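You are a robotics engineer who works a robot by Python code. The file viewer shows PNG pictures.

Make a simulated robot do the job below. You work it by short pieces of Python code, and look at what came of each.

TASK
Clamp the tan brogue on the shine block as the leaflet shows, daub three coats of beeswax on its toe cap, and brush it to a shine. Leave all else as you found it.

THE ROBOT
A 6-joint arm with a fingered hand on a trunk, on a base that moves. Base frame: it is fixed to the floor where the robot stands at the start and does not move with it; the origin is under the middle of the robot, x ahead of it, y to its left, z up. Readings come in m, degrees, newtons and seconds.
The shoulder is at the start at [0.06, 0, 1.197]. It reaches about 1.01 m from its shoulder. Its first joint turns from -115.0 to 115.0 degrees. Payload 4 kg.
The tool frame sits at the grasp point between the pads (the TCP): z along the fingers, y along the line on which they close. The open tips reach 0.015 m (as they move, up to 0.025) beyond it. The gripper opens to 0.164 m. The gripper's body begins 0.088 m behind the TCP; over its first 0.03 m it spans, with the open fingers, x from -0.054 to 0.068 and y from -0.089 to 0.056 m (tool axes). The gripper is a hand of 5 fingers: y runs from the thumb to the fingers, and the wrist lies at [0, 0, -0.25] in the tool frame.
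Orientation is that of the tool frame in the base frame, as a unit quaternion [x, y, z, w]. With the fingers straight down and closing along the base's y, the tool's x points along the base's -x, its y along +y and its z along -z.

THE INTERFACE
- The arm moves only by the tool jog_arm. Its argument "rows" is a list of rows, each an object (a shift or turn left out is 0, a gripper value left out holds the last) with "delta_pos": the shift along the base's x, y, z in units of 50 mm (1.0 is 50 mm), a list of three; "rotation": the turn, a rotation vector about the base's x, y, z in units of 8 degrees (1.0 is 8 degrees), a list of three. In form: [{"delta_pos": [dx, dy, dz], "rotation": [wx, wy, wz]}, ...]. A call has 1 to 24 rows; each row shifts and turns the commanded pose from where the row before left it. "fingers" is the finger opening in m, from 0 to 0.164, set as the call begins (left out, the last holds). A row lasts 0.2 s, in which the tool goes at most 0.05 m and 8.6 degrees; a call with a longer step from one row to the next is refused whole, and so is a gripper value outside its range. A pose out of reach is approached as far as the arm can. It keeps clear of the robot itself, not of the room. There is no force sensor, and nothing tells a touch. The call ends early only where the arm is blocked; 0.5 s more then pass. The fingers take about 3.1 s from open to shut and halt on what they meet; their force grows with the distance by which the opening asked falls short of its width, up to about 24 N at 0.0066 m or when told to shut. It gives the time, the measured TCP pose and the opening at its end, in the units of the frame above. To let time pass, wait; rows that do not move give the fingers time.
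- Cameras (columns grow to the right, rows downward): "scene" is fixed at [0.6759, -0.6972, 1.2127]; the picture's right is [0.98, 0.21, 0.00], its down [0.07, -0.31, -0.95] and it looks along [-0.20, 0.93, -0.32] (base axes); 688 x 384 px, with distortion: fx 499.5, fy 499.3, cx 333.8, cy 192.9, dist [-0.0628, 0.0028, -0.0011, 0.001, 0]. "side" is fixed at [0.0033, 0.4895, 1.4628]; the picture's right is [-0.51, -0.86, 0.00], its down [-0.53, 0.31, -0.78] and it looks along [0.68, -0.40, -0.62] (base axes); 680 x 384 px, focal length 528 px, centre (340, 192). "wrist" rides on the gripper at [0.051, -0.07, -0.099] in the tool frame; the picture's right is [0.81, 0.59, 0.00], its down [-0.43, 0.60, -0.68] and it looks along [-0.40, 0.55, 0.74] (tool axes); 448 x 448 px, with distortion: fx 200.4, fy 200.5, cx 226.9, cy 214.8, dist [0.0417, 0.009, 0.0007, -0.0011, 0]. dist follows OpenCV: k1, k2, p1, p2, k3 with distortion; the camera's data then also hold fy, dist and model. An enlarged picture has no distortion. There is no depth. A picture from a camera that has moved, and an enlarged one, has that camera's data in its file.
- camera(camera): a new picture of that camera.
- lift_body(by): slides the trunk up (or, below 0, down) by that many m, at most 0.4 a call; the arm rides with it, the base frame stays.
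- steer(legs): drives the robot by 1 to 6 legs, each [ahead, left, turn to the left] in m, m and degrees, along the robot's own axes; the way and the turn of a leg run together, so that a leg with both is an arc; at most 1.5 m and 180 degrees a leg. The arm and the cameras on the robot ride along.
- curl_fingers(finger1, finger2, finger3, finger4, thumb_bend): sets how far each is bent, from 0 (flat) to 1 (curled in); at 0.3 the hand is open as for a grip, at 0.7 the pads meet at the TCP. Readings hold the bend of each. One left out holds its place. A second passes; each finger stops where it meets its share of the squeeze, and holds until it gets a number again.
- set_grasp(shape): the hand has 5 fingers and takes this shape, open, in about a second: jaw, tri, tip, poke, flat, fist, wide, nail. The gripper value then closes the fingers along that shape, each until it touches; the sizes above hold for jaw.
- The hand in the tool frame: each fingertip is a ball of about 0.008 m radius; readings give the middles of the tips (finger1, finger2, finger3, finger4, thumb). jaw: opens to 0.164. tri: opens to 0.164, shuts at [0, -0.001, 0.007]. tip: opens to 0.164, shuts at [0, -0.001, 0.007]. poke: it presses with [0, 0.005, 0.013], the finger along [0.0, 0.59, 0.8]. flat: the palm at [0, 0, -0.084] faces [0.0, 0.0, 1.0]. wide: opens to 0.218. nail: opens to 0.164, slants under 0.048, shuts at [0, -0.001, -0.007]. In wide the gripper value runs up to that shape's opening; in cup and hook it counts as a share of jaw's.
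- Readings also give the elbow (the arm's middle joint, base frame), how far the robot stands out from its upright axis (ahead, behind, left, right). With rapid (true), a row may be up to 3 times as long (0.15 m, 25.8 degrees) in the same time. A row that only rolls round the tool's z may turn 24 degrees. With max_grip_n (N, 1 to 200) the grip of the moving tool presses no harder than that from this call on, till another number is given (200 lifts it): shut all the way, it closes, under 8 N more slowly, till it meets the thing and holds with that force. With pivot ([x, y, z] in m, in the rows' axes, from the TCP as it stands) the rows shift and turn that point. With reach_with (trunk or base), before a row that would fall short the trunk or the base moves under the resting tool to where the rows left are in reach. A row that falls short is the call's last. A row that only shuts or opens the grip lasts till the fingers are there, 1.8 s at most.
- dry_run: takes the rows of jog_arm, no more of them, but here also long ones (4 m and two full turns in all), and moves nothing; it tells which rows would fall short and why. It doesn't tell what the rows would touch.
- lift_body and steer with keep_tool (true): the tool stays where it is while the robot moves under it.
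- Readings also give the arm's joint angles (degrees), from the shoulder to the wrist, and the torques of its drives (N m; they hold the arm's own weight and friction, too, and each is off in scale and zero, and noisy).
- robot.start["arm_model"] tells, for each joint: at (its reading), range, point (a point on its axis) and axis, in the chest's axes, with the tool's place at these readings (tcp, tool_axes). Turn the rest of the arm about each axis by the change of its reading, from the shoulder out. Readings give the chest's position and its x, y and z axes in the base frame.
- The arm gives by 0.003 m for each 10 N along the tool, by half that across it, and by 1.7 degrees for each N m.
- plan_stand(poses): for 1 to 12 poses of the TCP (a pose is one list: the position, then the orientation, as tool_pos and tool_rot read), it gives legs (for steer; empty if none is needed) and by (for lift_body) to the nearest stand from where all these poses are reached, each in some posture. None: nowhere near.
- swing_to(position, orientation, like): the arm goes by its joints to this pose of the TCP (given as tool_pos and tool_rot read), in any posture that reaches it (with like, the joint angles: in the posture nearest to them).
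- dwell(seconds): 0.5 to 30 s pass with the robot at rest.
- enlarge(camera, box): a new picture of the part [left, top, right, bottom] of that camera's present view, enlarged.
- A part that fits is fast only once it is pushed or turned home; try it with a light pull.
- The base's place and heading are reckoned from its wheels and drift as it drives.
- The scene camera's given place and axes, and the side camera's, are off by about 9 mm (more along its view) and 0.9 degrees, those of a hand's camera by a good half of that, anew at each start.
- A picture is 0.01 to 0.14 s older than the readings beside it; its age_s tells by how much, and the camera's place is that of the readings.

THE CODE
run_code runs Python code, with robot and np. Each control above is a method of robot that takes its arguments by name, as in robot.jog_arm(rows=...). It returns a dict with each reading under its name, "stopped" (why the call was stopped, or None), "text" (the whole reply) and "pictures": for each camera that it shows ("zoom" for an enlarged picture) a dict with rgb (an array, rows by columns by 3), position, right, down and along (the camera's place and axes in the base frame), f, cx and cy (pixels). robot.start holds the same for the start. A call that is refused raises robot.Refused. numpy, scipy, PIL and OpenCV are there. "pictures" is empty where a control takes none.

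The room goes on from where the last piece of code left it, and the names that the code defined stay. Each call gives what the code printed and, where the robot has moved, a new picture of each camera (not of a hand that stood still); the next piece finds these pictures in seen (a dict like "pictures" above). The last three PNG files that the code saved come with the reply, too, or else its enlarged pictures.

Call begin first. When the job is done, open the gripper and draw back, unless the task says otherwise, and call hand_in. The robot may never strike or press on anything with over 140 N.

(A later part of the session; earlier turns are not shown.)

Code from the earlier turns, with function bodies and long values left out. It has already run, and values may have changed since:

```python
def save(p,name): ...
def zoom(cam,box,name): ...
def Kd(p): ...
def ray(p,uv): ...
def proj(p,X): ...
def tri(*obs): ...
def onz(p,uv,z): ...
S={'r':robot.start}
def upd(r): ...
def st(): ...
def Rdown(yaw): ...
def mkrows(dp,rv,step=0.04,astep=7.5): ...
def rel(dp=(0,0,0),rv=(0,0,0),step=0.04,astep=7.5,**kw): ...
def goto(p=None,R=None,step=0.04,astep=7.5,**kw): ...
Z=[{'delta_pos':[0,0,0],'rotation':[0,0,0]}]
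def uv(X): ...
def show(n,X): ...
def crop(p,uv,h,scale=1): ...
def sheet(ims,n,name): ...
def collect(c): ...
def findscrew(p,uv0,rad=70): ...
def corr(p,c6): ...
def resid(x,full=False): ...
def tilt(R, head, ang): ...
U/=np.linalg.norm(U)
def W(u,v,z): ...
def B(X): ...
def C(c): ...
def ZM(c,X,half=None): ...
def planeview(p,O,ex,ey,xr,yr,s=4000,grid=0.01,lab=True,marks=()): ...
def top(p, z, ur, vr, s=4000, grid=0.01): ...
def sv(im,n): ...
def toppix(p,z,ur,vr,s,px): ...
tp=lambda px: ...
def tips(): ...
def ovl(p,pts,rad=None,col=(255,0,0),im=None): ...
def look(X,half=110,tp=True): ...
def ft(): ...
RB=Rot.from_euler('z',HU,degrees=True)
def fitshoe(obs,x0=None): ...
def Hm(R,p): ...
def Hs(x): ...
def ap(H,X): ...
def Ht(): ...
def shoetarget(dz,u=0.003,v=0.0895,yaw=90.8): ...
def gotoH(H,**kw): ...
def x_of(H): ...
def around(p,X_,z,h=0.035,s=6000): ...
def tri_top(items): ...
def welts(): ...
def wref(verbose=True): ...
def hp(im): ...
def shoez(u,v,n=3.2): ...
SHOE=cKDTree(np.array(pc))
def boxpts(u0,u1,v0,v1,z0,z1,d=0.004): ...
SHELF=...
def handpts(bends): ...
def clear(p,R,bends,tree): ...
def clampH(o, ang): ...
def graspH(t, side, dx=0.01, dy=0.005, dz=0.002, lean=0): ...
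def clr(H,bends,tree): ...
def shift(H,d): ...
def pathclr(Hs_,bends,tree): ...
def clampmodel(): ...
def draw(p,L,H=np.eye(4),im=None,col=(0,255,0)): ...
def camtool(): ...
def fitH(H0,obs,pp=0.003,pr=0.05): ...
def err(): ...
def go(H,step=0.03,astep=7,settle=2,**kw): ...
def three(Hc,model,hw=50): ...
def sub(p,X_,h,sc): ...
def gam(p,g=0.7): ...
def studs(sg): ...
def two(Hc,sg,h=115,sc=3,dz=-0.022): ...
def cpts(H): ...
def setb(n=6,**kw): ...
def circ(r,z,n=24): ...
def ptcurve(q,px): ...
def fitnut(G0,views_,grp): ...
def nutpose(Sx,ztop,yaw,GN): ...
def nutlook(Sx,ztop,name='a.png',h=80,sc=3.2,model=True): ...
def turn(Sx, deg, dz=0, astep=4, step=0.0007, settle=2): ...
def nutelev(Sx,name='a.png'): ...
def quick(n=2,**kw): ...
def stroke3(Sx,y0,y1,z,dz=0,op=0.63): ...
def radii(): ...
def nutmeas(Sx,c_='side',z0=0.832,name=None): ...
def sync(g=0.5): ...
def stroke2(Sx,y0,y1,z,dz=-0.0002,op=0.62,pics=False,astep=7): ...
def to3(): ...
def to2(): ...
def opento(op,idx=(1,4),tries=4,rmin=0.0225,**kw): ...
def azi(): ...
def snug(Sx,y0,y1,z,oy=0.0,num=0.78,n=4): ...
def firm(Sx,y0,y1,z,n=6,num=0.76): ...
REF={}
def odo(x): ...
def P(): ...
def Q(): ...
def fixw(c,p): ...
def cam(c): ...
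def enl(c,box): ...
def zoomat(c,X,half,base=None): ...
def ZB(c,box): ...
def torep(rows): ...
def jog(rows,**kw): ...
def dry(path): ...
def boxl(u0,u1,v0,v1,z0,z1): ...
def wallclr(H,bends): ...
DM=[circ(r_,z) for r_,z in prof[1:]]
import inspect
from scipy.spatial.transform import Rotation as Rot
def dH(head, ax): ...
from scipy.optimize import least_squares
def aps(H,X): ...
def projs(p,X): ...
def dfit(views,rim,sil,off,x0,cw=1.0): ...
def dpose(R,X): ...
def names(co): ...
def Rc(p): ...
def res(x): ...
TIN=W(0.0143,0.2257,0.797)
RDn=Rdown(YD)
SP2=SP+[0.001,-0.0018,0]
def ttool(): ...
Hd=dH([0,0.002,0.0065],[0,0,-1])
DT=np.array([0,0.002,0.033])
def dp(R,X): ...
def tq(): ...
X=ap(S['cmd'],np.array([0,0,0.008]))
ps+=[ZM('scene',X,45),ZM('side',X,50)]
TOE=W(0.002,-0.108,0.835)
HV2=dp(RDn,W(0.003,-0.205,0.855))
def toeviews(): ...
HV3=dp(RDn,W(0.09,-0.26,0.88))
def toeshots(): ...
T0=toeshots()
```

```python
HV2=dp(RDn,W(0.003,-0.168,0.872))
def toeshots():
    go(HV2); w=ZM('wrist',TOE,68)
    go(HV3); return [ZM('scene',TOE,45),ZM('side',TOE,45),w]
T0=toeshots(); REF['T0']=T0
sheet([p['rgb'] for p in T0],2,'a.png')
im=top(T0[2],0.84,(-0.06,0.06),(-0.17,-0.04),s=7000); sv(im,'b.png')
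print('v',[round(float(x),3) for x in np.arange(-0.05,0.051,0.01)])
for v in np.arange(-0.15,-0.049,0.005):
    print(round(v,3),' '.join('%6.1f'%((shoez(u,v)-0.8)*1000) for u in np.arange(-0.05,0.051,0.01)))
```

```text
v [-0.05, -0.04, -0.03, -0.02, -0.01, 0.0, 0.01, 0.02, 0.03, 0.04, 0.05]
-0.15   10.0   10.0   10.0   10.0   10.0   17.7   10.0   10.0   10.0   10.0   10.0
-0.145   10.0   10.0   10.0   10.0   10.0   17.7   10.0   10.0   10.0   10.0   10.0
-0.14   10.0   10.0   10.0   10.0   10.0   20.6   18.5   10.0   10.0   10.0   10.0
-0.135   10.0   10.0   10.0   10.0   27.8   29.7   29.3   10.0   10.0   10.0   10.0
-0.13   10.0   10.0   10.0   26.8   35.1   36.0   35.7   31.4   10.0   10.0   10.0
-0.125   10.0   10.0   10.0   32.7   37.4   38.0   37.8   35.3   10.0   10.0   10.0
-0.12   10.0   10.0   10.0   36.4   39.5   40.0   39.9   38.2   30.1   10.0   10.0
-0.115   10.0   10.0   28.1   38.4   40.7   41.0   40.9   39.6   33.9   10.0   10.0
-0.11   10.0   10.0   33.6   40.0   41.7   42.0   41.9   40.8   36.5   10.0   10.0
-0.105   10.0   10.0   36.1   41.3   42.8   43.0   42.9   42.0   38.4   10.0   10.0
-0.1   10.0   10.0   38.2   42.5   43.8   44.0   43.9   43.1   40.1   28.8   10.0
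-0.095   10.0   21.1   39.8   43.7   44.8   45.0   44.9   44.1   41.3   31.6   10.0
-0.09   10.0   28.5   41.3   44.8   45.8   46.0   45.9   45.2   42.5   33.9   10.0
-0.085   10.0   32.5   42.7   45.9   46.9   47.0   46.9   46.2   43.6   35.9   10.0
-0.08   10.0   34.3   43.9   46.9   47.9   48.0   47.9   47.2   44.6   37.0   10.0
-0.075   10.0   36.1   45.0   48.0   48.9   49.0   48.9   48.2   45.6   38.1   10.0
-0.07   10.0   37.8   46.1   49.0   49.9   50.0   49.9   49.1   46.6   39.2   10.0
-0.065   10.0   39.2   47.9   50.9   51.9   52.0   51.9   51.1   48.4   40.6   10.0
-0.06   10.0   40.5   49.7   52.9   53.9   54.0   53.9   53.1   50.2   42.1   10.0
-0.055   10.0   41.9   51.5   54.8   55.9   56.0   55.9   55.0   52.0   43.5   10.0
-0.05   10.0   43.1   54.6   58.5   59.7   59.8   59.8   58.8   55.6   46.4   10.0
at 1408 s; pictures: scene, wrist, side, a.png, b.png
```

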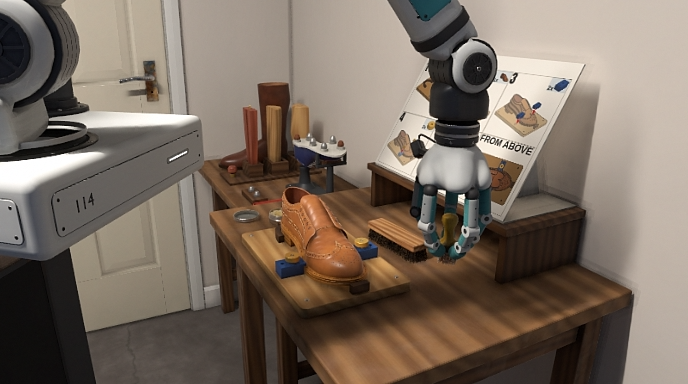

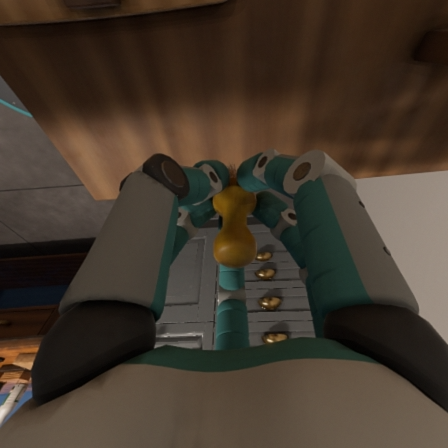

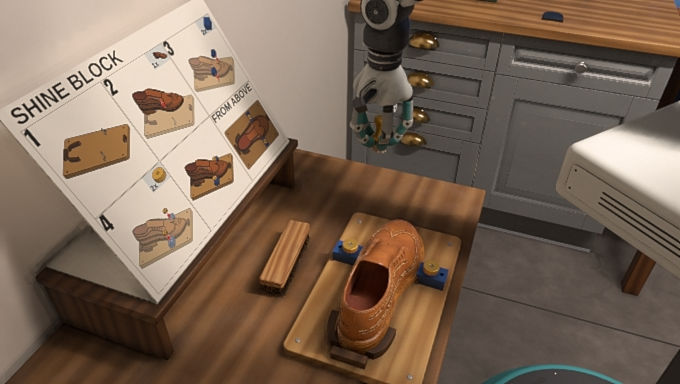

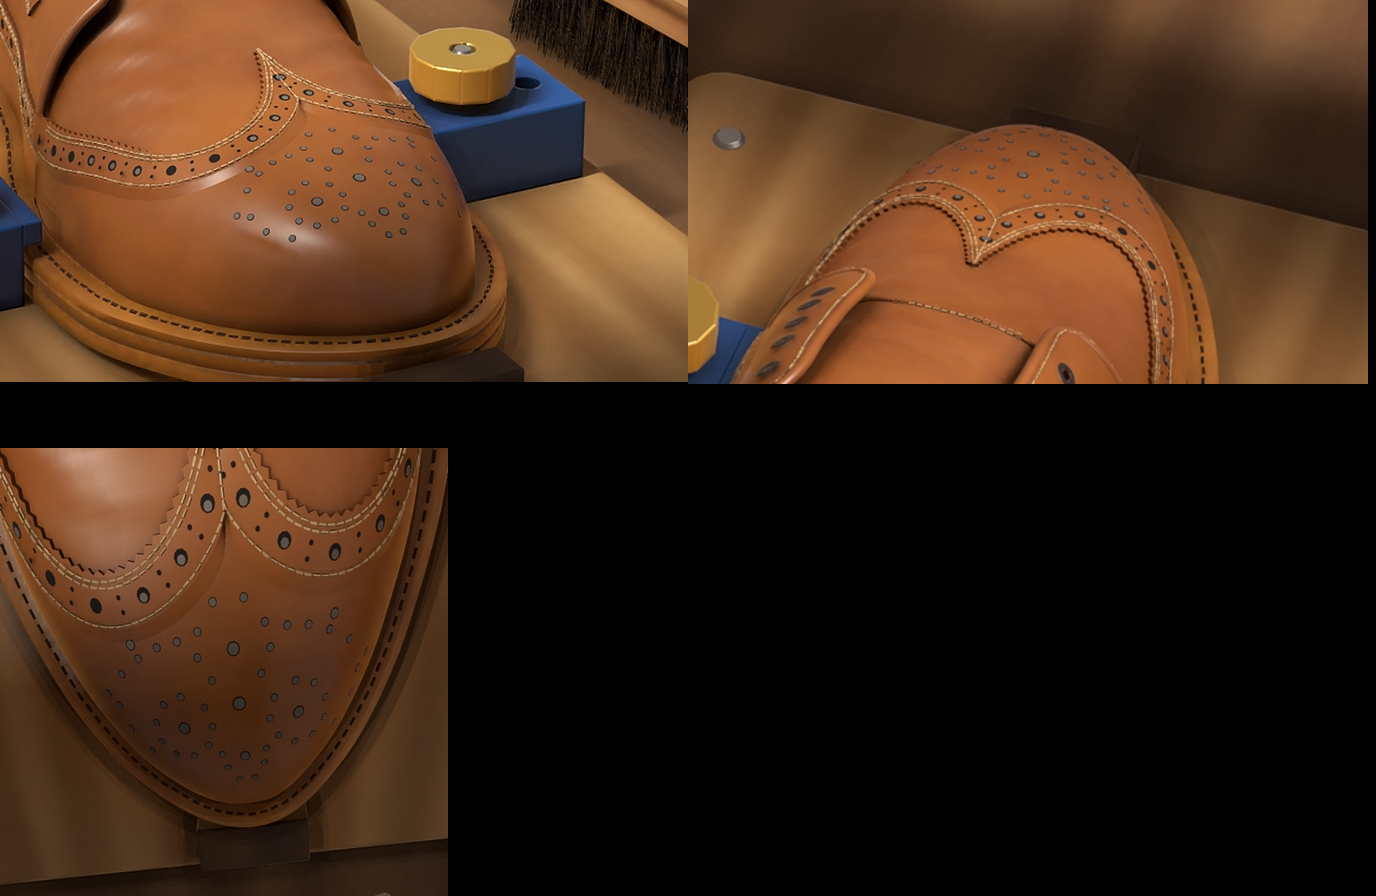

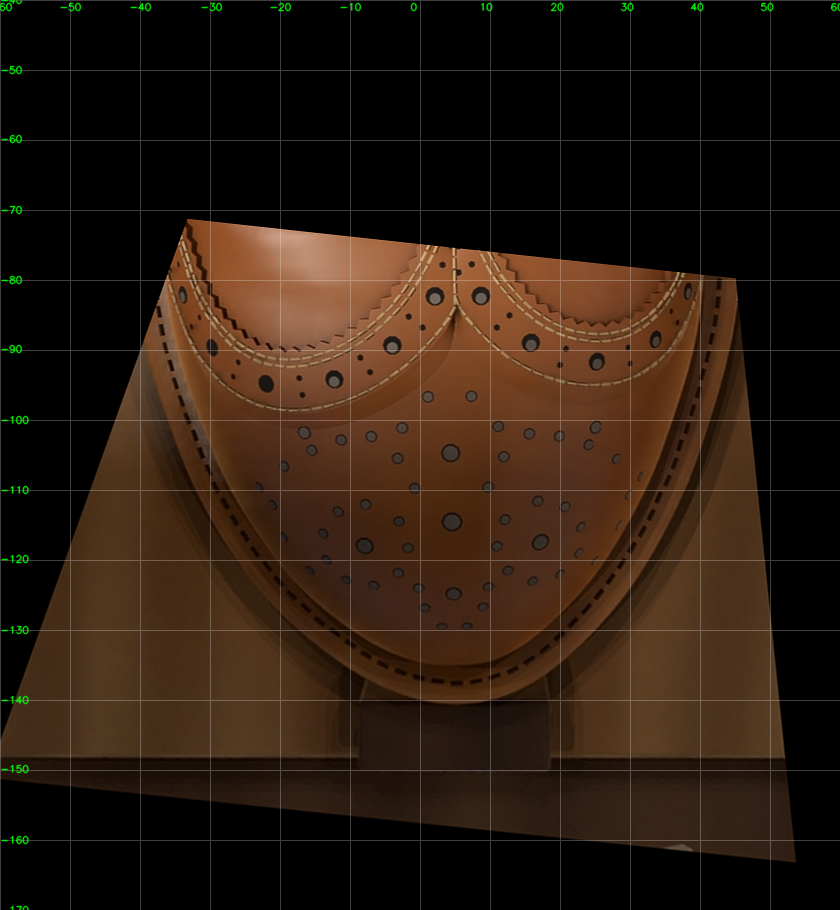

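```python
hs={'A':[(338,151),(334,175),(233,201)],'B':[(359,177),(345,154),(239,255)],'C':[(384,212),(355,134),(245,308)],'D':[(317,201),(401,160),(184,280)],'E':[(416,182),(295,139),(298,263)],
'j':[(298,98),(307,218),(224,64)],'b1':[(215,158),(392,214),(96,158)],'b2':[(253,140),(351,215),(143,147)],'b3':[(348,104),(271,198),(284,92)]}
for k_,pp in hs.items():
    X,e=tri(*zip(T0,pp)); b=B(X); print(k_,b.round(4),e,round(float(shoez(b[0],b[1])),4))
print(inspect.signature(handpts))
hp=handpts([0.65]*5) if True else None
print(type(hp), np.shape(hp) if not isinstance(hp,tuple) else [np.shape(a) for a in hp])
print(SHOE.data.shape, SHOE.data.min(0), SHOE.data.max(0))
```

```text
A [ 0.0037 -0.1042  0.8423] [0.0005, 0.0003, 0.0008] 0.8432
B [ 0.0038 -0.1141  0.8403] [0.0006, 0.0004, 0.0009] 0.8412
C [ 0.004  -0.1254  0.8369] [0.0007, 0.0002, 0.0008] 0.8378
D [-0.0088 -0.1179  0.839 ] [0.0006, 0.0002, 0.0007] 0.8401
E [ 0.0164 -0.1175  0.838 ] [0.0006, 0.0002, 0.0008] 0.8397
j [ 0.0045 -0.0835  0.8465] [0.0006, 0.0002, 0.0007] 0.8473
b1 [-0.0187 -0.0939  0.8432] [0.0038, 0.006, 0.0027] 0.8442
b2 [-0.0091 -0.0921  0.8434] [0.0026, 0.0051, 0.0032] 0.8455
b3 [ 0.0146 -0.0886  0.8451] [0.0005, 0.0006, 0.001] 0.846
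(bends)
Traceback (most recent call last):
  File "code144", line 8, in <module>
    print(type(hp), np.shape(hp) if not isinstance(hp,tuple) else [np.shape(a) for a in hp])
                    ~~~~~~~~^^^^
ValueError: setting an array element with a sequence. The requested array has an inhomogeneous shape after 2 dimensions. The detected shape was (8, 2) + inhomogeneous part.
at 1408 s; pictures: none, as the robot has not moved
```

```python
from scipy.spatial import cKDTree
from scipy.ndimage import gaussian_filter
from scipy.interpolate import RegularGridInterpolator as RGI
UC=0.0035
gu=np.arange(-0.06,0.0601,0.001); gv=np.arange(-0.155,-0.029,0.001)
GZ=np.array([[float(shoez(u-0.0012,v))-0.001 for v in gv] for u in gu])
GU,GV=np.meshgrid(gu,gv,indexing='ij')
mk=GZ>0.812
CLOUD=np.c_[GU[mk],GV[mk],GZ[mk]]      # block frame
GS=gaussian_filter(GZ,2.0)
gzu,gzv=np.gradient(GS,0.001,0.001)
fz=RGI((gu,gv),GZ); fu=RGI((gu,gv),gzu); fv=RGI((gu,gv),gzv)
RBm=RB.as_matrix()
def surf(u,v,maxt=40):
    X=np.array([u,v,float(fz((u,v)))]); g_=np.array([-float(fu((u,v))),-float(fv((u,v)))])
    t=np.linalg.norm(g_); tm=np.tan(np.radians(maxt))
    if t>tm: g_*=tm/t
    n=np.r_[g_,1]; return X,n/np.linalg.norm(n)
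def touch(X,n,rad=0.0148):
    D=CLOUD-X; h=D@n; r=np.linalg.norm(D-np.outer(h,n),axis=1)
    return X+n*h[r<rad].max()
def Rn(n,R0=None):
    R0=RDn if R0 is None else R0
    nw=RBm@n; a=np.cross([0,0,1],nw); s=np.linalg.norm(a)
    return (Rot.from_rotvec(a/s*np.arccos(nw[2])) if s>1e-9 else Rot.identity())*R0
def dpose2(c,n,d=0): return dp(Rn(n),W(*(c+n*d)))
def box(u0,u1,v0,v1,z,st_=0.004): return [W(a,b,z) for a in np.arange(u0,u1+1e-6,st_) for b in np.arange(v0,v1+1e-6,st_)]
OB=box(-0.103,0.103,-0.165,0.165,0.796)+box(-0.012,0.018,-0.162,-0.150,0.812)+box(0.05,0.10,-0.062,-0.028,0.817)+box(-0.10,-0.05,-0.062,-0.028,0.817)+box(0.057,0.083,-0.058,-0.032,0.83)+box(-0.083,-0.057,-0.058,-0.032,0.83)
OBS=cKDTree(np.array(OB)); BRU=cKDTree(np.array(box(0.145,0.2,-0.087,0.068,0.815)))
PR=[(UC,-0.10),(UC,-0.112),(UC,-0.124),(UC,-0.131),(UC+0.014,-0.126),(UC+0.016,-0.112),(UC+0.024,-0.114),(UC+0.03,-0.10),(UC+0.018,-0.10),(UC-0.018,-0.10),(UC-0.03,-0.10),(UC-0.024,-0.114),(UC-0.016,-0.112),(UC-0.014,-0.126)]
bd=[0.65]*5
PP=[]
for u,v in PR:
    X,n=surf(u,v); c=touch(X,n); H=dpose2(c,n); PP.append((c,n))
    wr=ap(H,np.array([0,0,-0.25]))
    print((round(u,4),v),n.round(2),round(np.degrees(np.arccos(n[2]))),((c-X)@n*1000).round(1),clr(H,bd,SHOE),clr(H,bd,OBS),clr(H,bd,SHELF),round(SHELF.query(wr)[0],3))
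dry([S['cmd']]+[dpose2(c,n,0.005) for c,n in PP])
```

```text
(0.0035, -0.1) [ 0.   -0.2   0.98] 11 0.0 [ 15.  16.  15.  16.  15. 106.  94. 194.] [ 57.  58.  51.  61.  63. 137. 154. 224.] [197. 184. 230. 246. 237. 199. 234. 257.] 0.332
(0.0035, -0.112) [ 0.   -0.2   0.98] 11 0.0 [ 15.  16.  16.  16.  15. 109.  97. 197.] [ 61.  50.  44.  52.  64. 135. 153. 222.] [197. 183. 230. 246. 237. 198. 233. 255.] 0.33
(0.0035, -0.124) [ 0.   -0.37  0.93] 22 0.0 [ 17.  17.  18.  16.  17. 116. 123. 197.] [ 53.  39.  34.  41.  55. 125. 161. 212.] [197. 183. 231. 246. 237. 194. 235. 245.] 0.318
(0.0035, -0.131) [ 0.   -0.64  0.77] 40 0.3 [ 19.  18.  19.  17.  19. 117. 133. 198.] [ 43.  28.  21.  31.  45. 112. 149. 198.] [196. 183. 232. 246. 237. 187. 230. 226.] 0.298
(0.0175, -0.126) [ 0.29 -0.47  0.83] 34 0.1 [ 18.  19.  18.  18.  19. 118. 132. 198.] [ 49.  35.  29.  40.  52. 118. 154. 205.] [156. 143. 189. 224. 210. 137. 176. 164.] 0.231
(0.0195, -0.112) [ 0.18 -0.22  0.96] 17 0.0 [ 16.  18.  17.  17.  16. 112. 103. 197.] [ 50.  50.  42.  53.  63. 132. 144. 220.] [167. 155. 203. 225. 216. 157. 193. 205.] 0.27
(0.0275, -0.114) [ 0.51 -0.32  0.8 ] 37 0.0 [ 17.  19.  18.  19.  18. 117. 122. 198.] [ 43.  42.  38.  50.  56. 110. 130. 197.] [120. 110. 154. 193. 172.  96. 132. 105.] 0.16
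(0.0335, -0.1) [ 0.56 -0.26  0.78] 38 0.0 [ 18.  19.  17.  19.  18. 116. 119. 198.] [ 31.  42.  48.  59.  43. 109. 122. 196.] [107.  98. 142. 180. 159.  82. 117.  83.] 0.138
(0.0215, -0.1) [ 0.17 -0.21  0.96] 16 0.0 [ 16.  18.  16.  17.  16. 108.  99. 196.] [ 44.  54.  50.  62.  56. 130. 144. 218.] [166. 154. 203. 223. 214. 159. 194. 209.] 0.274
(-0.0145, -0.1) [-0.13 -0.21  0.97] 14 0.0 [ 16.  16.  15.  17.  15. 108.  98. 195.] [ 64.  58.  50.  54.  49. 132. 148. 219.] [225. 211. 251. 267. 259. 234. 269. 296.] 0.372
(-0.0265, -0.1) [-0.48 -0.27  0.83] 34 0.0 [ 17.  17.  16.  18.  16. 114. 115. 197.] [ 50.  57.  48.  44.  34. 110. 129. 199.] [259. 249. 272. 287. 280. 292. 329. 367.] 0.446
(-0.0205, -0.114) [-0.44 -0.34  0.83] 34 0.0 [ 18.  17.  17.  18.  16. 116. 123. 197.] [ 60.  46.  37.  44.  46. 114. 137. 200.] [251. 240. 265. 280. 274. 279. 318. 351.] 0.428
(-0.0125, -0.112) [-0.15 -0.23  0.96] 16 0.0 [ 16.  16.  16.  18.  16. 112. 103. 197.] [ 64.  50.  42.  53.  54. 132. 148. 219.] [224. 210. 250. 266. 257. 234. 269. 296.] 0.371
(-0.0105, -0.126) [-0.24 -0.44  0.87] 30 0.1 [ 18.  17.  18.  18.  17. 117. 131. 197.] [ 51.  38.  29.  38.  51. 120. 157. 206.] [230. 214. 250. 266. 258. 239. 281. 299.] 0.373
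would fall short: row 12 (row 12: joint 3 at its end (1 is at the shoulder); short by 0.005 m and 4.0 degrees; another posture of the arm reaches the last pose; with reach_with the robot looks for a place from which the rows are in reach)
fingertips at the last pose, as now bent (base frame): [[0.542, 0.035, 0.873], [0.561, 0.023, 0.864], [0.551, 0.005, 0.854], [0.529, 0.006, 0.857], [0.525, 0.024, 0.867]]
at 1408 s; pictures: scene, wrist, side
```

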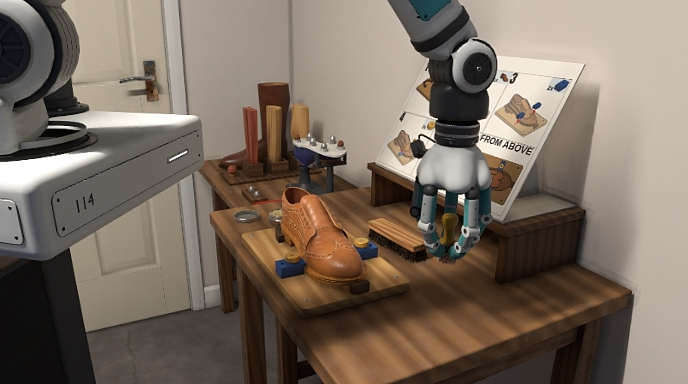

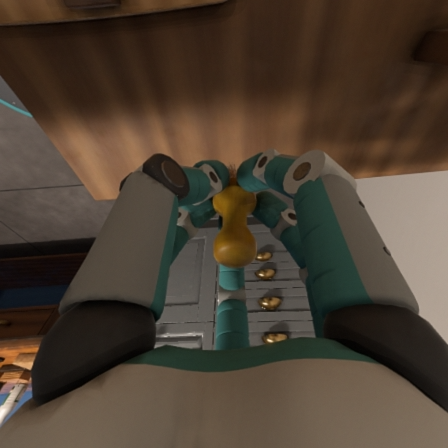

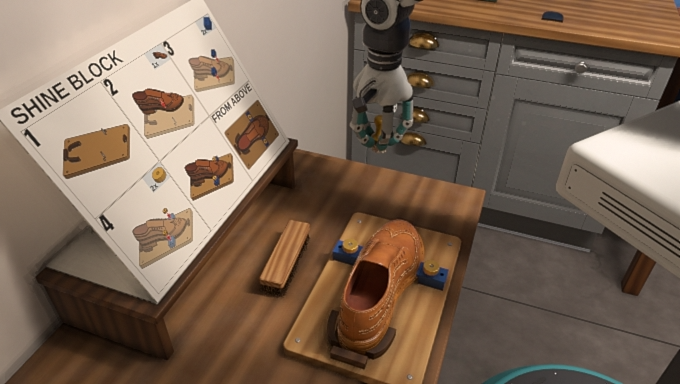

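```python
am=robot.start['arm_model']; print(am)
print({k:S['r'][k] for k in ['trunk travel left (down, up)','robot x, y, heading','stands out','chest position','chest axes','elbow']})
print(S['odo'])
```

```text
{'at': [36.85, 20.67, 0.0, 123.33, -0.01, 36.0, -126.85], 'range': [[-112.0, 112.0], [-18.0, 155.0], [0.0, 0.0], [2.0, 147.0], [-164.0, 164.0], [-81.0, 81.0], [-172.0, 172.0]], 'point': [[0.059, 0.0001, -0.0996], [0.0589, 0.0001, 0.0004], [0.0887, -0.0223, 0.0994], [0.1874, -0.0964, 0.3168], [0.2736, -0.1609, 0.2351], [0.403, -0.2578, 0.0129], [0.4031, -0.2578, -0.0571]], 'axis': [[0.0009, -0.0001, -1.0], [0.5998, 0.8002, 0.0005], [0.0, 0.0, 0.0], [0.5998, 0.8002, 0.0005], [0.471, -0.3526, -0.8086], [0.5997, 0.8002, 0.0004], [0.0009, -0.0002, -1.0]], 'slides': [False, False, False, False, False, False, False], 'tcp': [0.4032, -0.2579, -0.2371], 'tool_axes': [[-1.0, -0.0001, -0.0009], [-0.0001, 1.0, -0.0002], [0.0009, -0.0002, -1.0]]}
{'trunk travel left (down, up)': [-0.725, 0.265], 'robot x, y, heading': [0.185, -0.255, 0.3], 'stands out': [0.584, 0.351, 0.351, 0.315], 'chest position': [0.1843, -0.2553, 1.1967], 'chest axes': [[1.0, 0.0034, -0.0015], [-0.0034, 1.0, -0.0018], [0.0015, 0.0018, 1.0]], 'elbow': [0.452, -0.1397, 1.4566]}
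[[ 1.      0.003   0.      0.0056]
 [-0.003   1.     -0.     -0.0018]
 [-0.      0.      1.      0.0001]
 [ 0.      0.      0.      1.    ]]
at 1408 s; pictures: none, as the robot has not moved
```

```python
AP=np.array(am['point']); AA=np.array(am['axis']); A0=np.array(am['at']); IDX=[0,1,3,4,5,6]
HT0=np.eye(4); HT0[:3,:3]=np.array(am['tool_axes']).T; HT0[:3,3]=am['tcp']
def fk(q):
    M=np.eye(4)
    for i,a in zip(IDX,q):
        R=Rot.from_rotvec(AA[i]/np.linalg.norm(AA[i])*np.radians(a-A0[i])).as_matrix(); T_=np.eye(4); T_[:3,:3]=R; T_[:3,3]=AP[i]-R@AP[i]; M=M@T_
    return M@HT0
def ik(H,q0,chest):
    Hc=H.copy(); Hc[:3,3]-=chest
    def r_(q):
        M=fk(q); return np.r_[(M[:3,3]-Hc[:3,3])*1000,Rot.from_matrix(M[:3,:3]@Hc[:3,:3].T).as_rotvec()*200]
    s=least_squares(r_,q0,method='lm'); return s.x,np.abs(s.fun).max()
def qnow(): return np.array(S['r']['joint angles'])[IDX]
ch=np.array([0.189,-0.258,1.1967])
print(ik(S['cmd'],qnow(),ch),qnow())
for name,d in [('now',[0,0,0]),('up.15',[0,0,0.15]),('down.15',[0,0,-0.15]),('down.25',[0,0,-0.25]),('back.15',-0.15*np.r_[U[:2],0]),('back.22',-0.22*np.r_[U[:2],0])]:
    q=qnow(); print(name)
    out=[]
    for c,n in PP:
        q,e=ik(dpose2(c,n),q,ch+d); out.append(q)
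    print(np.array(out).T.round(0).astype(int))
    print('tin',ik(dp(RDn,TIN),[-80,45,90,0,45,100],ch+d)[0].round(0))
```

```text
(array([-28.5108,  36.5711, 105.4351,   0.0458,  38.0398,  49.3164]), np.float64(2.220446049250313e-13)) [-28.6  36.4 105.4  -0.1  38.1  49.5]
now
[[-40 -39 -31 -20 -29 -38 -35 -38 -40 -40 -37 -30 -37 -25]
 [ 33  33  36  45  49  40  56  59  39  29  31  32  29  34]
 [123 123 121 115 101 110  86  80 110 133 148 145 133 134]
 [ 26  26  42  53  29  19  17  15  19  50 148 130  56  82]
 [ 27  27  33  50  58  43  72  77  41  16  33  32  17  29]
 [ 38  36  14  -5  28  43  46  51  45  13 -91 -79   4 -33]]
tin [-81.  53.  89.   0.  38. 102.]
up.15
[[ -40  -39  -31  -20  -29  -38  -35  -38  -40  -40  -37  -30  -37  -25]
 [  56   57   60   68   70   61   77   80   61   55   63   63   56   61]
 [ 113  113  111  102   89  100   72   66  101  122  133  130  122  121]
 [  49   48   60   60   32   25   18   16   25  113  157  144  114  107]
 [  15   15   25   44   50   32   65   71   30   13   48   43   15   30]
 [  14   12   -6  -16   22   36   43   49   38  -52 -102  -96  -55  -61]]
tin [-81.  73.  77.   0.  30. 102.]
down.15
[[-40 -39 -31 -20 -29 -38 -35 -38 -40 -40 -37 -30 -37 -25]
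 [ 13  13  16  24  31  23  40  44  22   6  -3   0   6   9]
 [123 123 123 119 104 110  89  84 111 133 153 149 134 136]
 [ 16  16  29  44  26  15  17  15  14  21  86  77  24  51]
 [ 45  45  49  61  71  59  84  88  58  35  17  25  35  39]
 [ 50  48  31  10  35  50  49  54  52  44 -24 -19  38   4]]
tin [-81.  38.  91.   0.  51. 102.]
down.25
[[-40 -39 -31 -20 -29 -38 -35 -38 -40 -40 -37 -30 -37 -25]
 [  3   4   6  13  22  14  32  36  13  -5 -20 -16  -5  -4]
 [118 118 118 117 101 106  87  81 106 128 148 145 128 132]
 [ 13  13  24  40  25  13  17  15  13  16  38  45  18  39]
 [ 59  59  62  71  82  72  94  98  71  50  28  35  50  51]
 [ 54  53  39  20  41  53  52  56  55  51  27  16  47  21]]
tin [-81.  30.  88.   0.  62. 102.]
back.15
[[-40 -39 -33 -25 -31 -38 -36 -38 -40 -40 -38 -33 -38 -29]
 [ 48  48  50  58  67  57  87  94  57  42  39  40  42  45]
 [ 93  92  91  85  62  75  25  12  76 105 124 120 105 107]
 [ 17  17  31  46  26  15  17  16  14  27 126 105  30  60]
 [ 41  41  46  59  75  60 101 108  58  28  20  24  28  33]
 [ 48  46  30  13  39  50  55  60  52  37 -65 -47  32  -3]]
tin [-73.  71.  53.   0.  56.  94.]
back.22
[[-40 -39 -33 -26 -32 -38 -36 -38 -40 -40 -38 -34 -38 -30]
 [ 57  57  59  67  87  70  92  92  69  50  44  46  50  52]
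 [ 75  74  73  66  23  50  12  12  52  89 111 107  90  92]
 [ 15  15  27  43  26  14  18  16  13  21 106  88  24  51]
 [ 50  50  53  66  92  71  99  99  70  35  17  22  34  37]
 [ 51  50  37  22  48  53  58  60  55  43 -44 -28  39   9]]
tin [-70.  93.  12.   0.  74.  91.]
at 1408 s; pictures: none, as the robot has not moved
```

```python
upd(robot.lift_body(by=0.08)); S['cmd'][2,3]+=0.08; st(); print(err()); sync(0.7)
dry([S['cmd']]+[dpose2(c,n,0.005) for c,n in PP])
go(dp(RDn,W(UC,-0.13,0.90))); sync(0.4)
def dmeas(c,n): return (B(ap(Ht(),DT))-c)
PRES={}
def probe(i,depth=0.0025):
    c,n=PP[i]
    go(dpose2(c,n,0.010),step=0.02,astep=5); e0=dmeas(c,n)-0.010*n
    go(dpose2(c,n,0.004),step=0.003); e1=dmeas(c,n)-0.004*n; t0=tq()
    go(dpose2(c,n,-depth),step=0.002); e2=dmeas(c,n); t1=tq()
    print(i,PR[i],'free',(e0@n*1000).round(1),(e1@n*1000).round(1),'contact',(e2@n*1000).round(1),(e2*1000).round(1),(t1-t0)[[0,1,3]].round(1),np.round(qnow()))
    PRES[i]=e2@n
    X=W(*c); pics=[ZM('scene',X,45),ZM('side',X,45)] if i in (1,3) else []
    go(dpose2(c,n,0.010),step=0.005,settle=0)
    return pics
ps=[]
for i in range(4): ps+=probe(i)
sheet([gam(p,0.8)['rgb'] for p in ps],2,'a.png')
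```

```text
t 1409.3 pos [0.7016, -0.0054, 0.9925] rot [0.822, 0.569, 0.0, 0.002] w 0.0199 j [-28.6, 36.3, 0.0, 105.5, -0.1, 38.1, 49.5] bend [0.65, 0.64, 0.64, 0.65, 0.66]
(array([ 1.0539, -1.0999, -0.4076]), array([-0.2285,  0.0186,  0.0526]))
every row is in reach
fingertips at the last pose, as now bent (base frame): [[0.541, 0.035, 0.873], [0.56, 0.024, 0.865], [0.55, 0.006, 0.854], [0.529, 0.006, 0.858], [0.524, 0.024, 0.868]]
0 (0.0035, -0.1) free 0.1 1.2 contact -0.3 [0.4 1.6 0. ] [-0.6  2.8  0.5] [-40.  45. 119.  38.  19.  25.]
1 (0.0035, -0.112) free -0.1 0.9 contact -0.0 [-1.1  0.8  0.1] [-1.1  1.9  0.1] [-39.  45. 119.  38.  19.  23.]
2 (0.0035, -0.124) free -0.2 -0.0 contact -0.8 [-2.3  0.7 -0.5] [-1.3  1.5  0.4] [-31.  48. 117.  52.  28.   3.]
3 (0.0035, -0.131) free -1.6 -0.5 contact -1.7 [-1.1  2.9  0.2] [-1.1  1.5  1.2] [-20.  57. 109.  58.  46. -12.]
at 1429 s; pictures: scene, wrist, side, a.png
```

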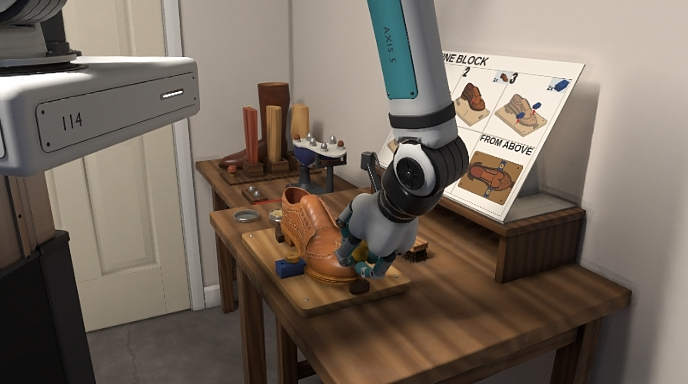

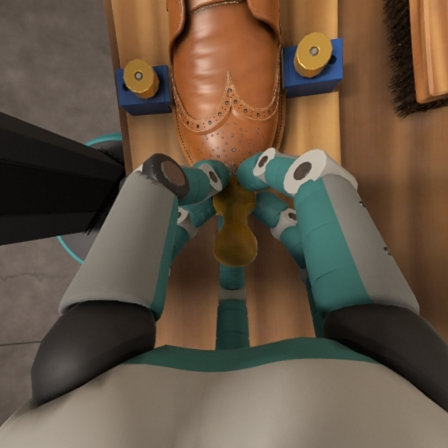

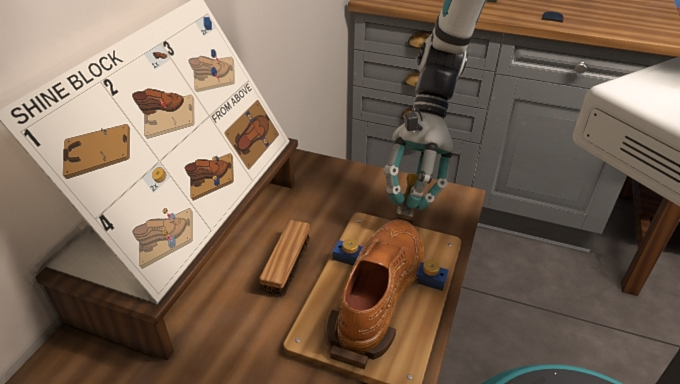

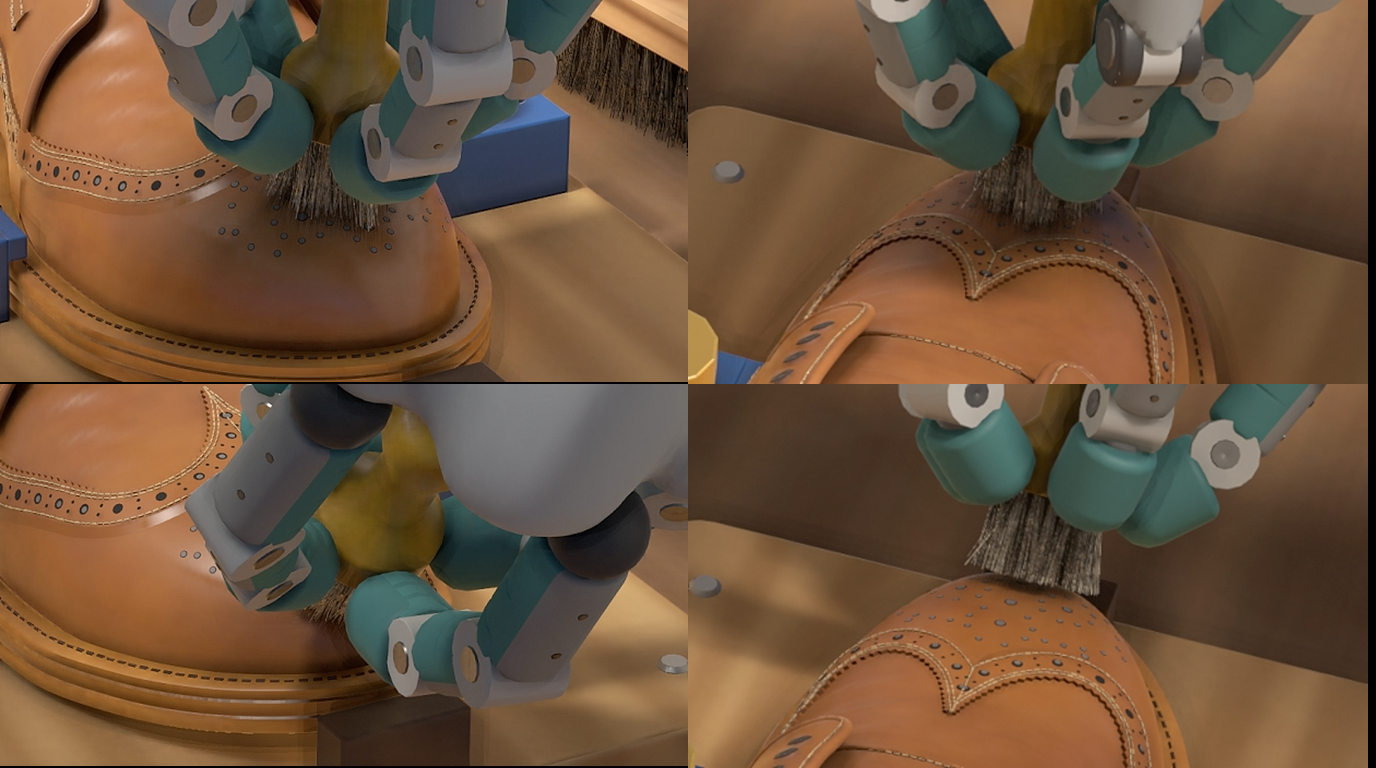

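```python
for i in range(4,14): probe(i,0.003)
go(dp(RDn,W(UC,-0.125,0.88))); sync(0.4); st()
print(ttool().round(4))
```

```text
4 (0.0175, -0.126) free 0.2 1.1 contact -2.7 [-1.   2.  -1.7] [-1.1  3.   0.9] [-29.  59.  96.  32.  53.  24.]
5 (0.0195, -0.112) free -0.1 0.1 contact -2.0 [-1.   1.9 -1.4] [-0.5  2.1  1.2] [-38.  51. 106.  23.  36.  39.]
6 (0.0275, -0.114) free -1.0 -1.1 contact -2.2 [-1.5  2.1 -1. ] [-0.1  2.2  1.1] [-35.  66.  81.  18.  67.  44.]
7 (0.0335, -0.1) free -0.1 -0.8 contact -3.2 [-1.7  1.5 -2.4] [-0.1  0.7 -0.2] [-38.  69.  75.  16.  72.  50.]
8 (0.0215, -0.1) free -0.7 -0.3 contact -1.9 [ 0.   0.9 -1.8] [-0.4  2.5  1.4] [-40.  50. 107.  22.  34.  41.]
9 (-0.014499999999999999, -0.1) free -0.3 -1.3 contact -0.5 [-0.5  2.1 -0.2] [0.2 2.  0.1] [-40.  43. 128.  87.  12. -26.]
10 (-0.0265, -0.1) free -0.9 1.5 contact -2.8 [-0.3  1.6 -3. ] [-0.6 -0.1  0.1] [-37.  49. 141. 155.  43. -99.]
11 (-0.0205, -0.114) free 0.2 0.4 contact -2.4 [-0.9  2.5 -2.4] [ 0.   1.1 -1.2] [-30.  49. 138. 140.  39. -91.]
12 (-0.0125, -0.112) free 0.4 -0.2 contact -1.4 [-0.8  1.1 -1.4] [-1.4  2.5  0.4] [-37.  43. 128.  92.  14. -33.]
13 (-0.0105, -0.126) free -0.7 1.2 contact -3.0 [ 0.3  2.8 -2. ] [-0.9 -0.  -0.4] [-26.  48. 128. 100.  29. -52.]
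t 1489.4 pos [0.5456, 0.0459, 0.9131] rot [0.822, 0.569, -0.001, -0.004] w 0.0207 j [-44.4, 38.2, 0.0, 121.3, 1.2, 20.4, 64.1] bend [0.65, 0.64, 0.65, 0.65, 0.66]
[[ 0.0186 -0.0064  0.0063]
 [ 0.0123  0.0164  0.0056]
 [-0.0106  0.016   0.0056]
 [-0.0172 -0.0058  0.0061]
 [ 0.0005 -0.0167  0.0068]]
at 1489 s; pictures: scene, wrist, side
```

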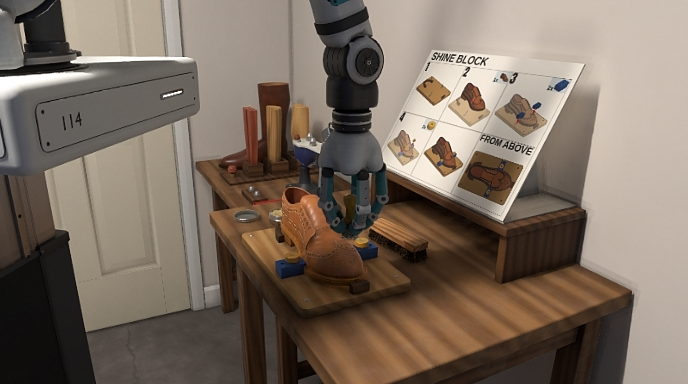

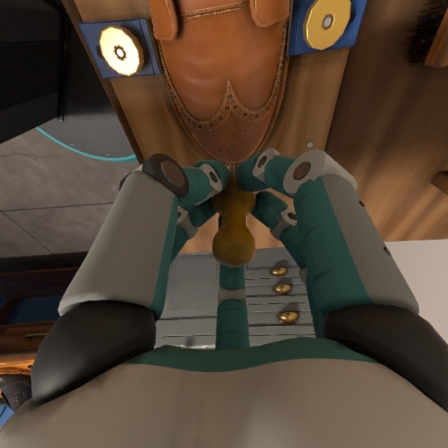

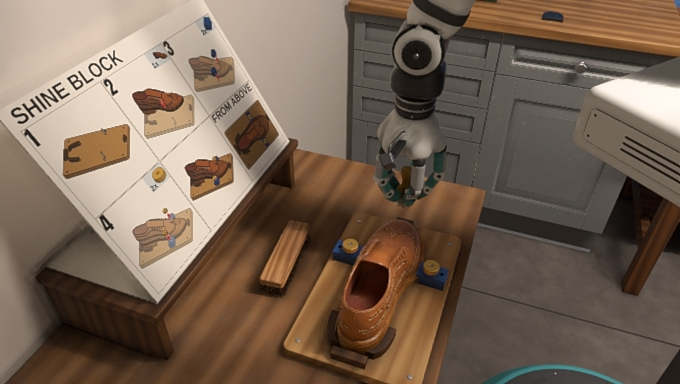

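```python
go(dp(RDn,W(UC,-0.125,0.88))); print(err()); sync(0.5)
go(dp(RDn,W(UC,-0.12,0.86)))
for i,d in [(1,0.003),(5,0.0045),(7,0.006),(6,0.005),(4,0.0055),(3,0.0045),(13,0.0055),(11,0.0055),(10,0.0055),(9,0.0035)]: probe(i,d)
go(dp(RDn,W(UC,-0.125,0.88))); print(err()); st()
X=ap(S['cmd'],np.array([0,0,0.008]))
ps=[ZM('scene',X,45),ZM('side',X,50)]
sheet([draw(gam(p,0.7),DM,Ht()@Hd) for p in ps],2,'a.png')
```

```text
(array([-0.3113,  1.6993, -0.6076]), array([0.4663, 0.077 , 0.0526]))
1 (0.0035, -0.112) free 0.7 1.4 contact -0.0 [ 0.5 -0.3 -0.1] [-0.8  2.2  0.1] [-39.  45. 119.  36.  20.  25.]
5 (0.0195, -0.112) free 0.2 0.2 contact -0.8 [-0.3  1.1 -0.6] [-0.2  4.4  1. ] [-38.  51. 106.  22.  36.  40.]
7 (0.0335, -0.1) free -1.0 -0.4 contact -5.2 [-3.7  1.4 -3.5] [-0.5  4.3  2. ] [-38.  69.  75.  15.  72.  50.]
6 (0.0275, -0.114) free -1.5 -0.1 contact -3.3 [-2.4  1.2 -2.2] [-0.7  2.3  1.7] [-35.  66.  81.  18.  67.  44.]
4 (0.0175, -0.126) free -0.0 -2.0 contact -2.6 [-0.9  1.3 -2. ] [-1.7  4.6  1.9] [-29.  59.  96.  31.  53.  24.]
3 (0.0035, -0.131) free -1.0 -0.8 contact -2.4 [-0.3  1.6 -1.9] [-1.8  1.6  0.8] [-20.  57. 110.  58.  45. -12.]
OFF [-3.3 -1.4  3.8] [-0.1  0.1 -0.2]
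13 (-0.0105, -0.126) free -0.2 1.1 contact -0.8 [-2.   0.9 -1. ] [-1.3  2.6 -0.1] [-26.  48. 128.  99.  29. -51.]
OFF [-1.8 -1.1  3.5] [ 0.   0.1 -0.4]
11 (-0.0205, -0.114) free -0.1 0.6 contact -1.4 [ 0.7  0.6 -1.1] [-0.8  1.2 -2.1] [-30.  49. 138. 141.  39. -91.]
OFF [-3.8 -0.1  2.2] [ 0.1 -0.2 -0.4]
10 (-0.0265, -0.1) free 0.2 0.2 contact -1.8 [-1.   1.3 -2.3] [-0.9  0.6 -2.3] [-37.  49. 141. 156.  43. -99.]
9 (-0.014499999999999999, -0.1) free 0.9 -1.1 contact -1.7 [-0.4  2.6 -1.3] [-0.5  2.5  0.9] [-40.  43. 128.  88.  12. -26.]
(array([-1.3887,  0.3843,  0.2924]), array([-0.    ,  0.    , -0.0125]))
t 1554.2 pos [0.5463, 0.0438, 0.9132] rot [0.823, 0.569, 0.0, 0.0] w 0.0196 j [-44.5, 38.3, 0.0, 121.3, 0.0, 20.4, 65.4] bend [0.65, 0.64, 0.65, 0.65, 0.66]
at 1554 s; pictures: scene, wrist, side, a.png
```

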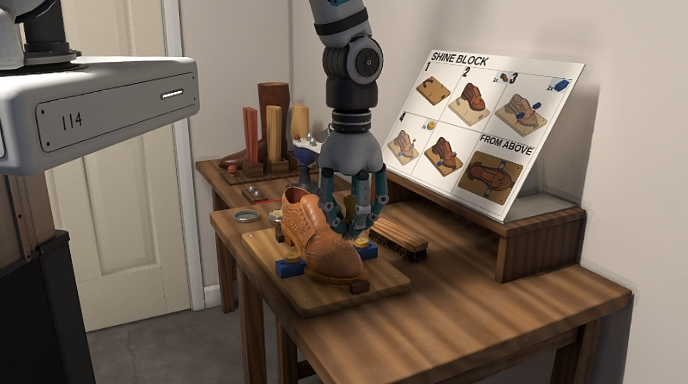

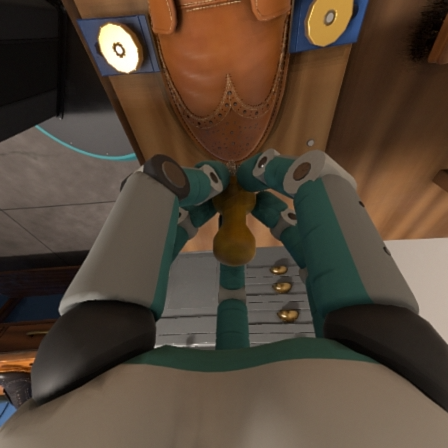

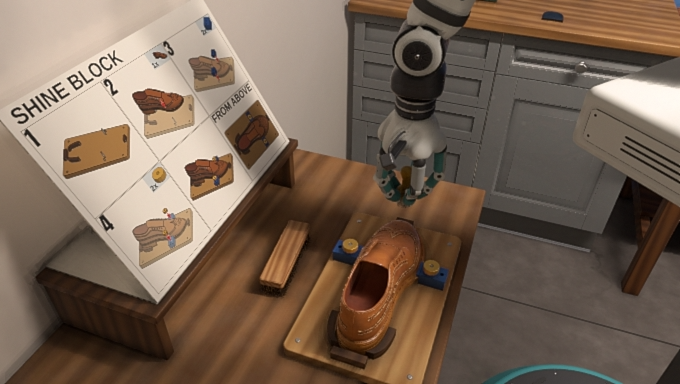

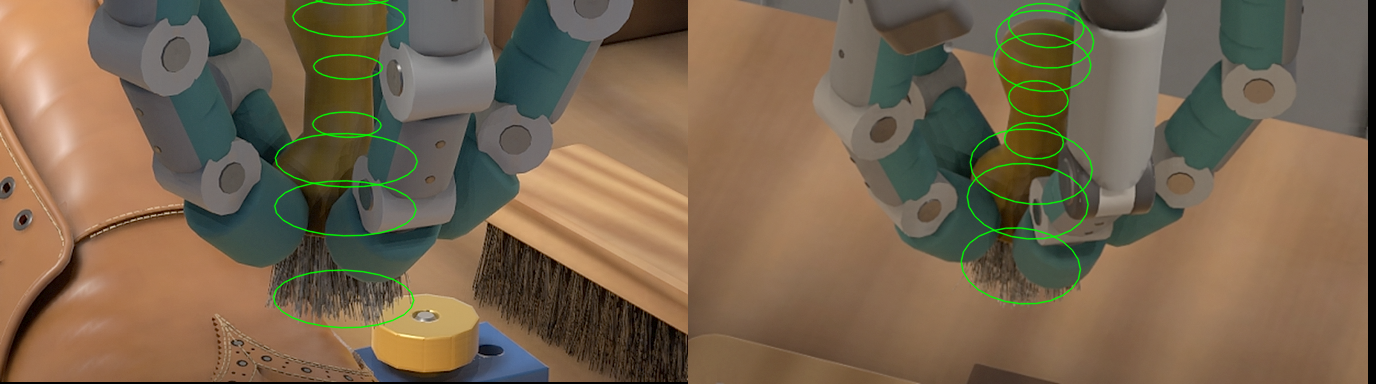

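```python
T0=toeshots(); REF['T0b']=T0
def totin():
    for X in [W(0.02,-0.13,0.96),W(0.0143,0.2257,0.96),TIN+[0,0,0.04]]: go(dp(RDn,X),step=0.04)
    sync(0.4); go(dp(RDn,TIN+[0,0,0.015]),step=0.01)
totin(); st()
w0=ZM('wrist',TIN,60); s0=ZM('scene',TIN,30)
for z in [0.806,0.803,0.801,0.7995,0.798,0.7965,0.795,0.7935,0.792,0.7905,0.789]:
    go(dp(RDn,W(0.0143,0.2257,z)),step=0.002,settle=1)
    zm=ap(Ht(),DT)[2]
    print(z, round(zm,4), tq().round(2))
    if zm-z>0.0022: break
ps=[gam(p,0.7)['rgb'] for p in [s0,ZM('scene',TIN,30),w0,ZM('wrist',TIN,60)]]
sheet(ps,2,'a.png')
```

```text
t 1566.0 pos [0.3343, 0.3233, 0.8459] rot [0.822, 0.569, 0.002, 0.001] w 0.0194 j [-80.9, 61.1, 0.0, 85.2, -0.4, 33.4, 102.1] bend [0.65, 0.64, 0.65, 0.65, 0.66]
0.806 0.8073 [  0.19 -25.77   0.67  -7.12   0.01   0.    -0.13]
0.803 0.8038 [ -0.02 -26.66   1.2   -6.71  -0.03  -0.02  -0.07]
0.801 0.8013 [ -0.06 -26.01   0.25  -6.81  -0.11   0.01  -0.12]
0.7995 0.8011 [  0.2  -26.27   0.63  -6.42  -0.04   0.04  -0.1 ]
0.798 0.7975 [  0.05 -26.22   0.4   -7.34   0.     0.04  -0.19]
0.7965 0.7973 [  0.23 -26.25   0.3   -6.23  -0.08  -0.03  -0.05]
0.795 0.7966 [ -0.5  -23.94   0.81  -6.06  -0.01  -0.1   -0.07]
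0.7935 0.7965 [  0.26 -24.     0.25  -6.09   0.06  -0.06  -0.13]
at 1574 s; pictures: scene, wrist, side, a.png
```

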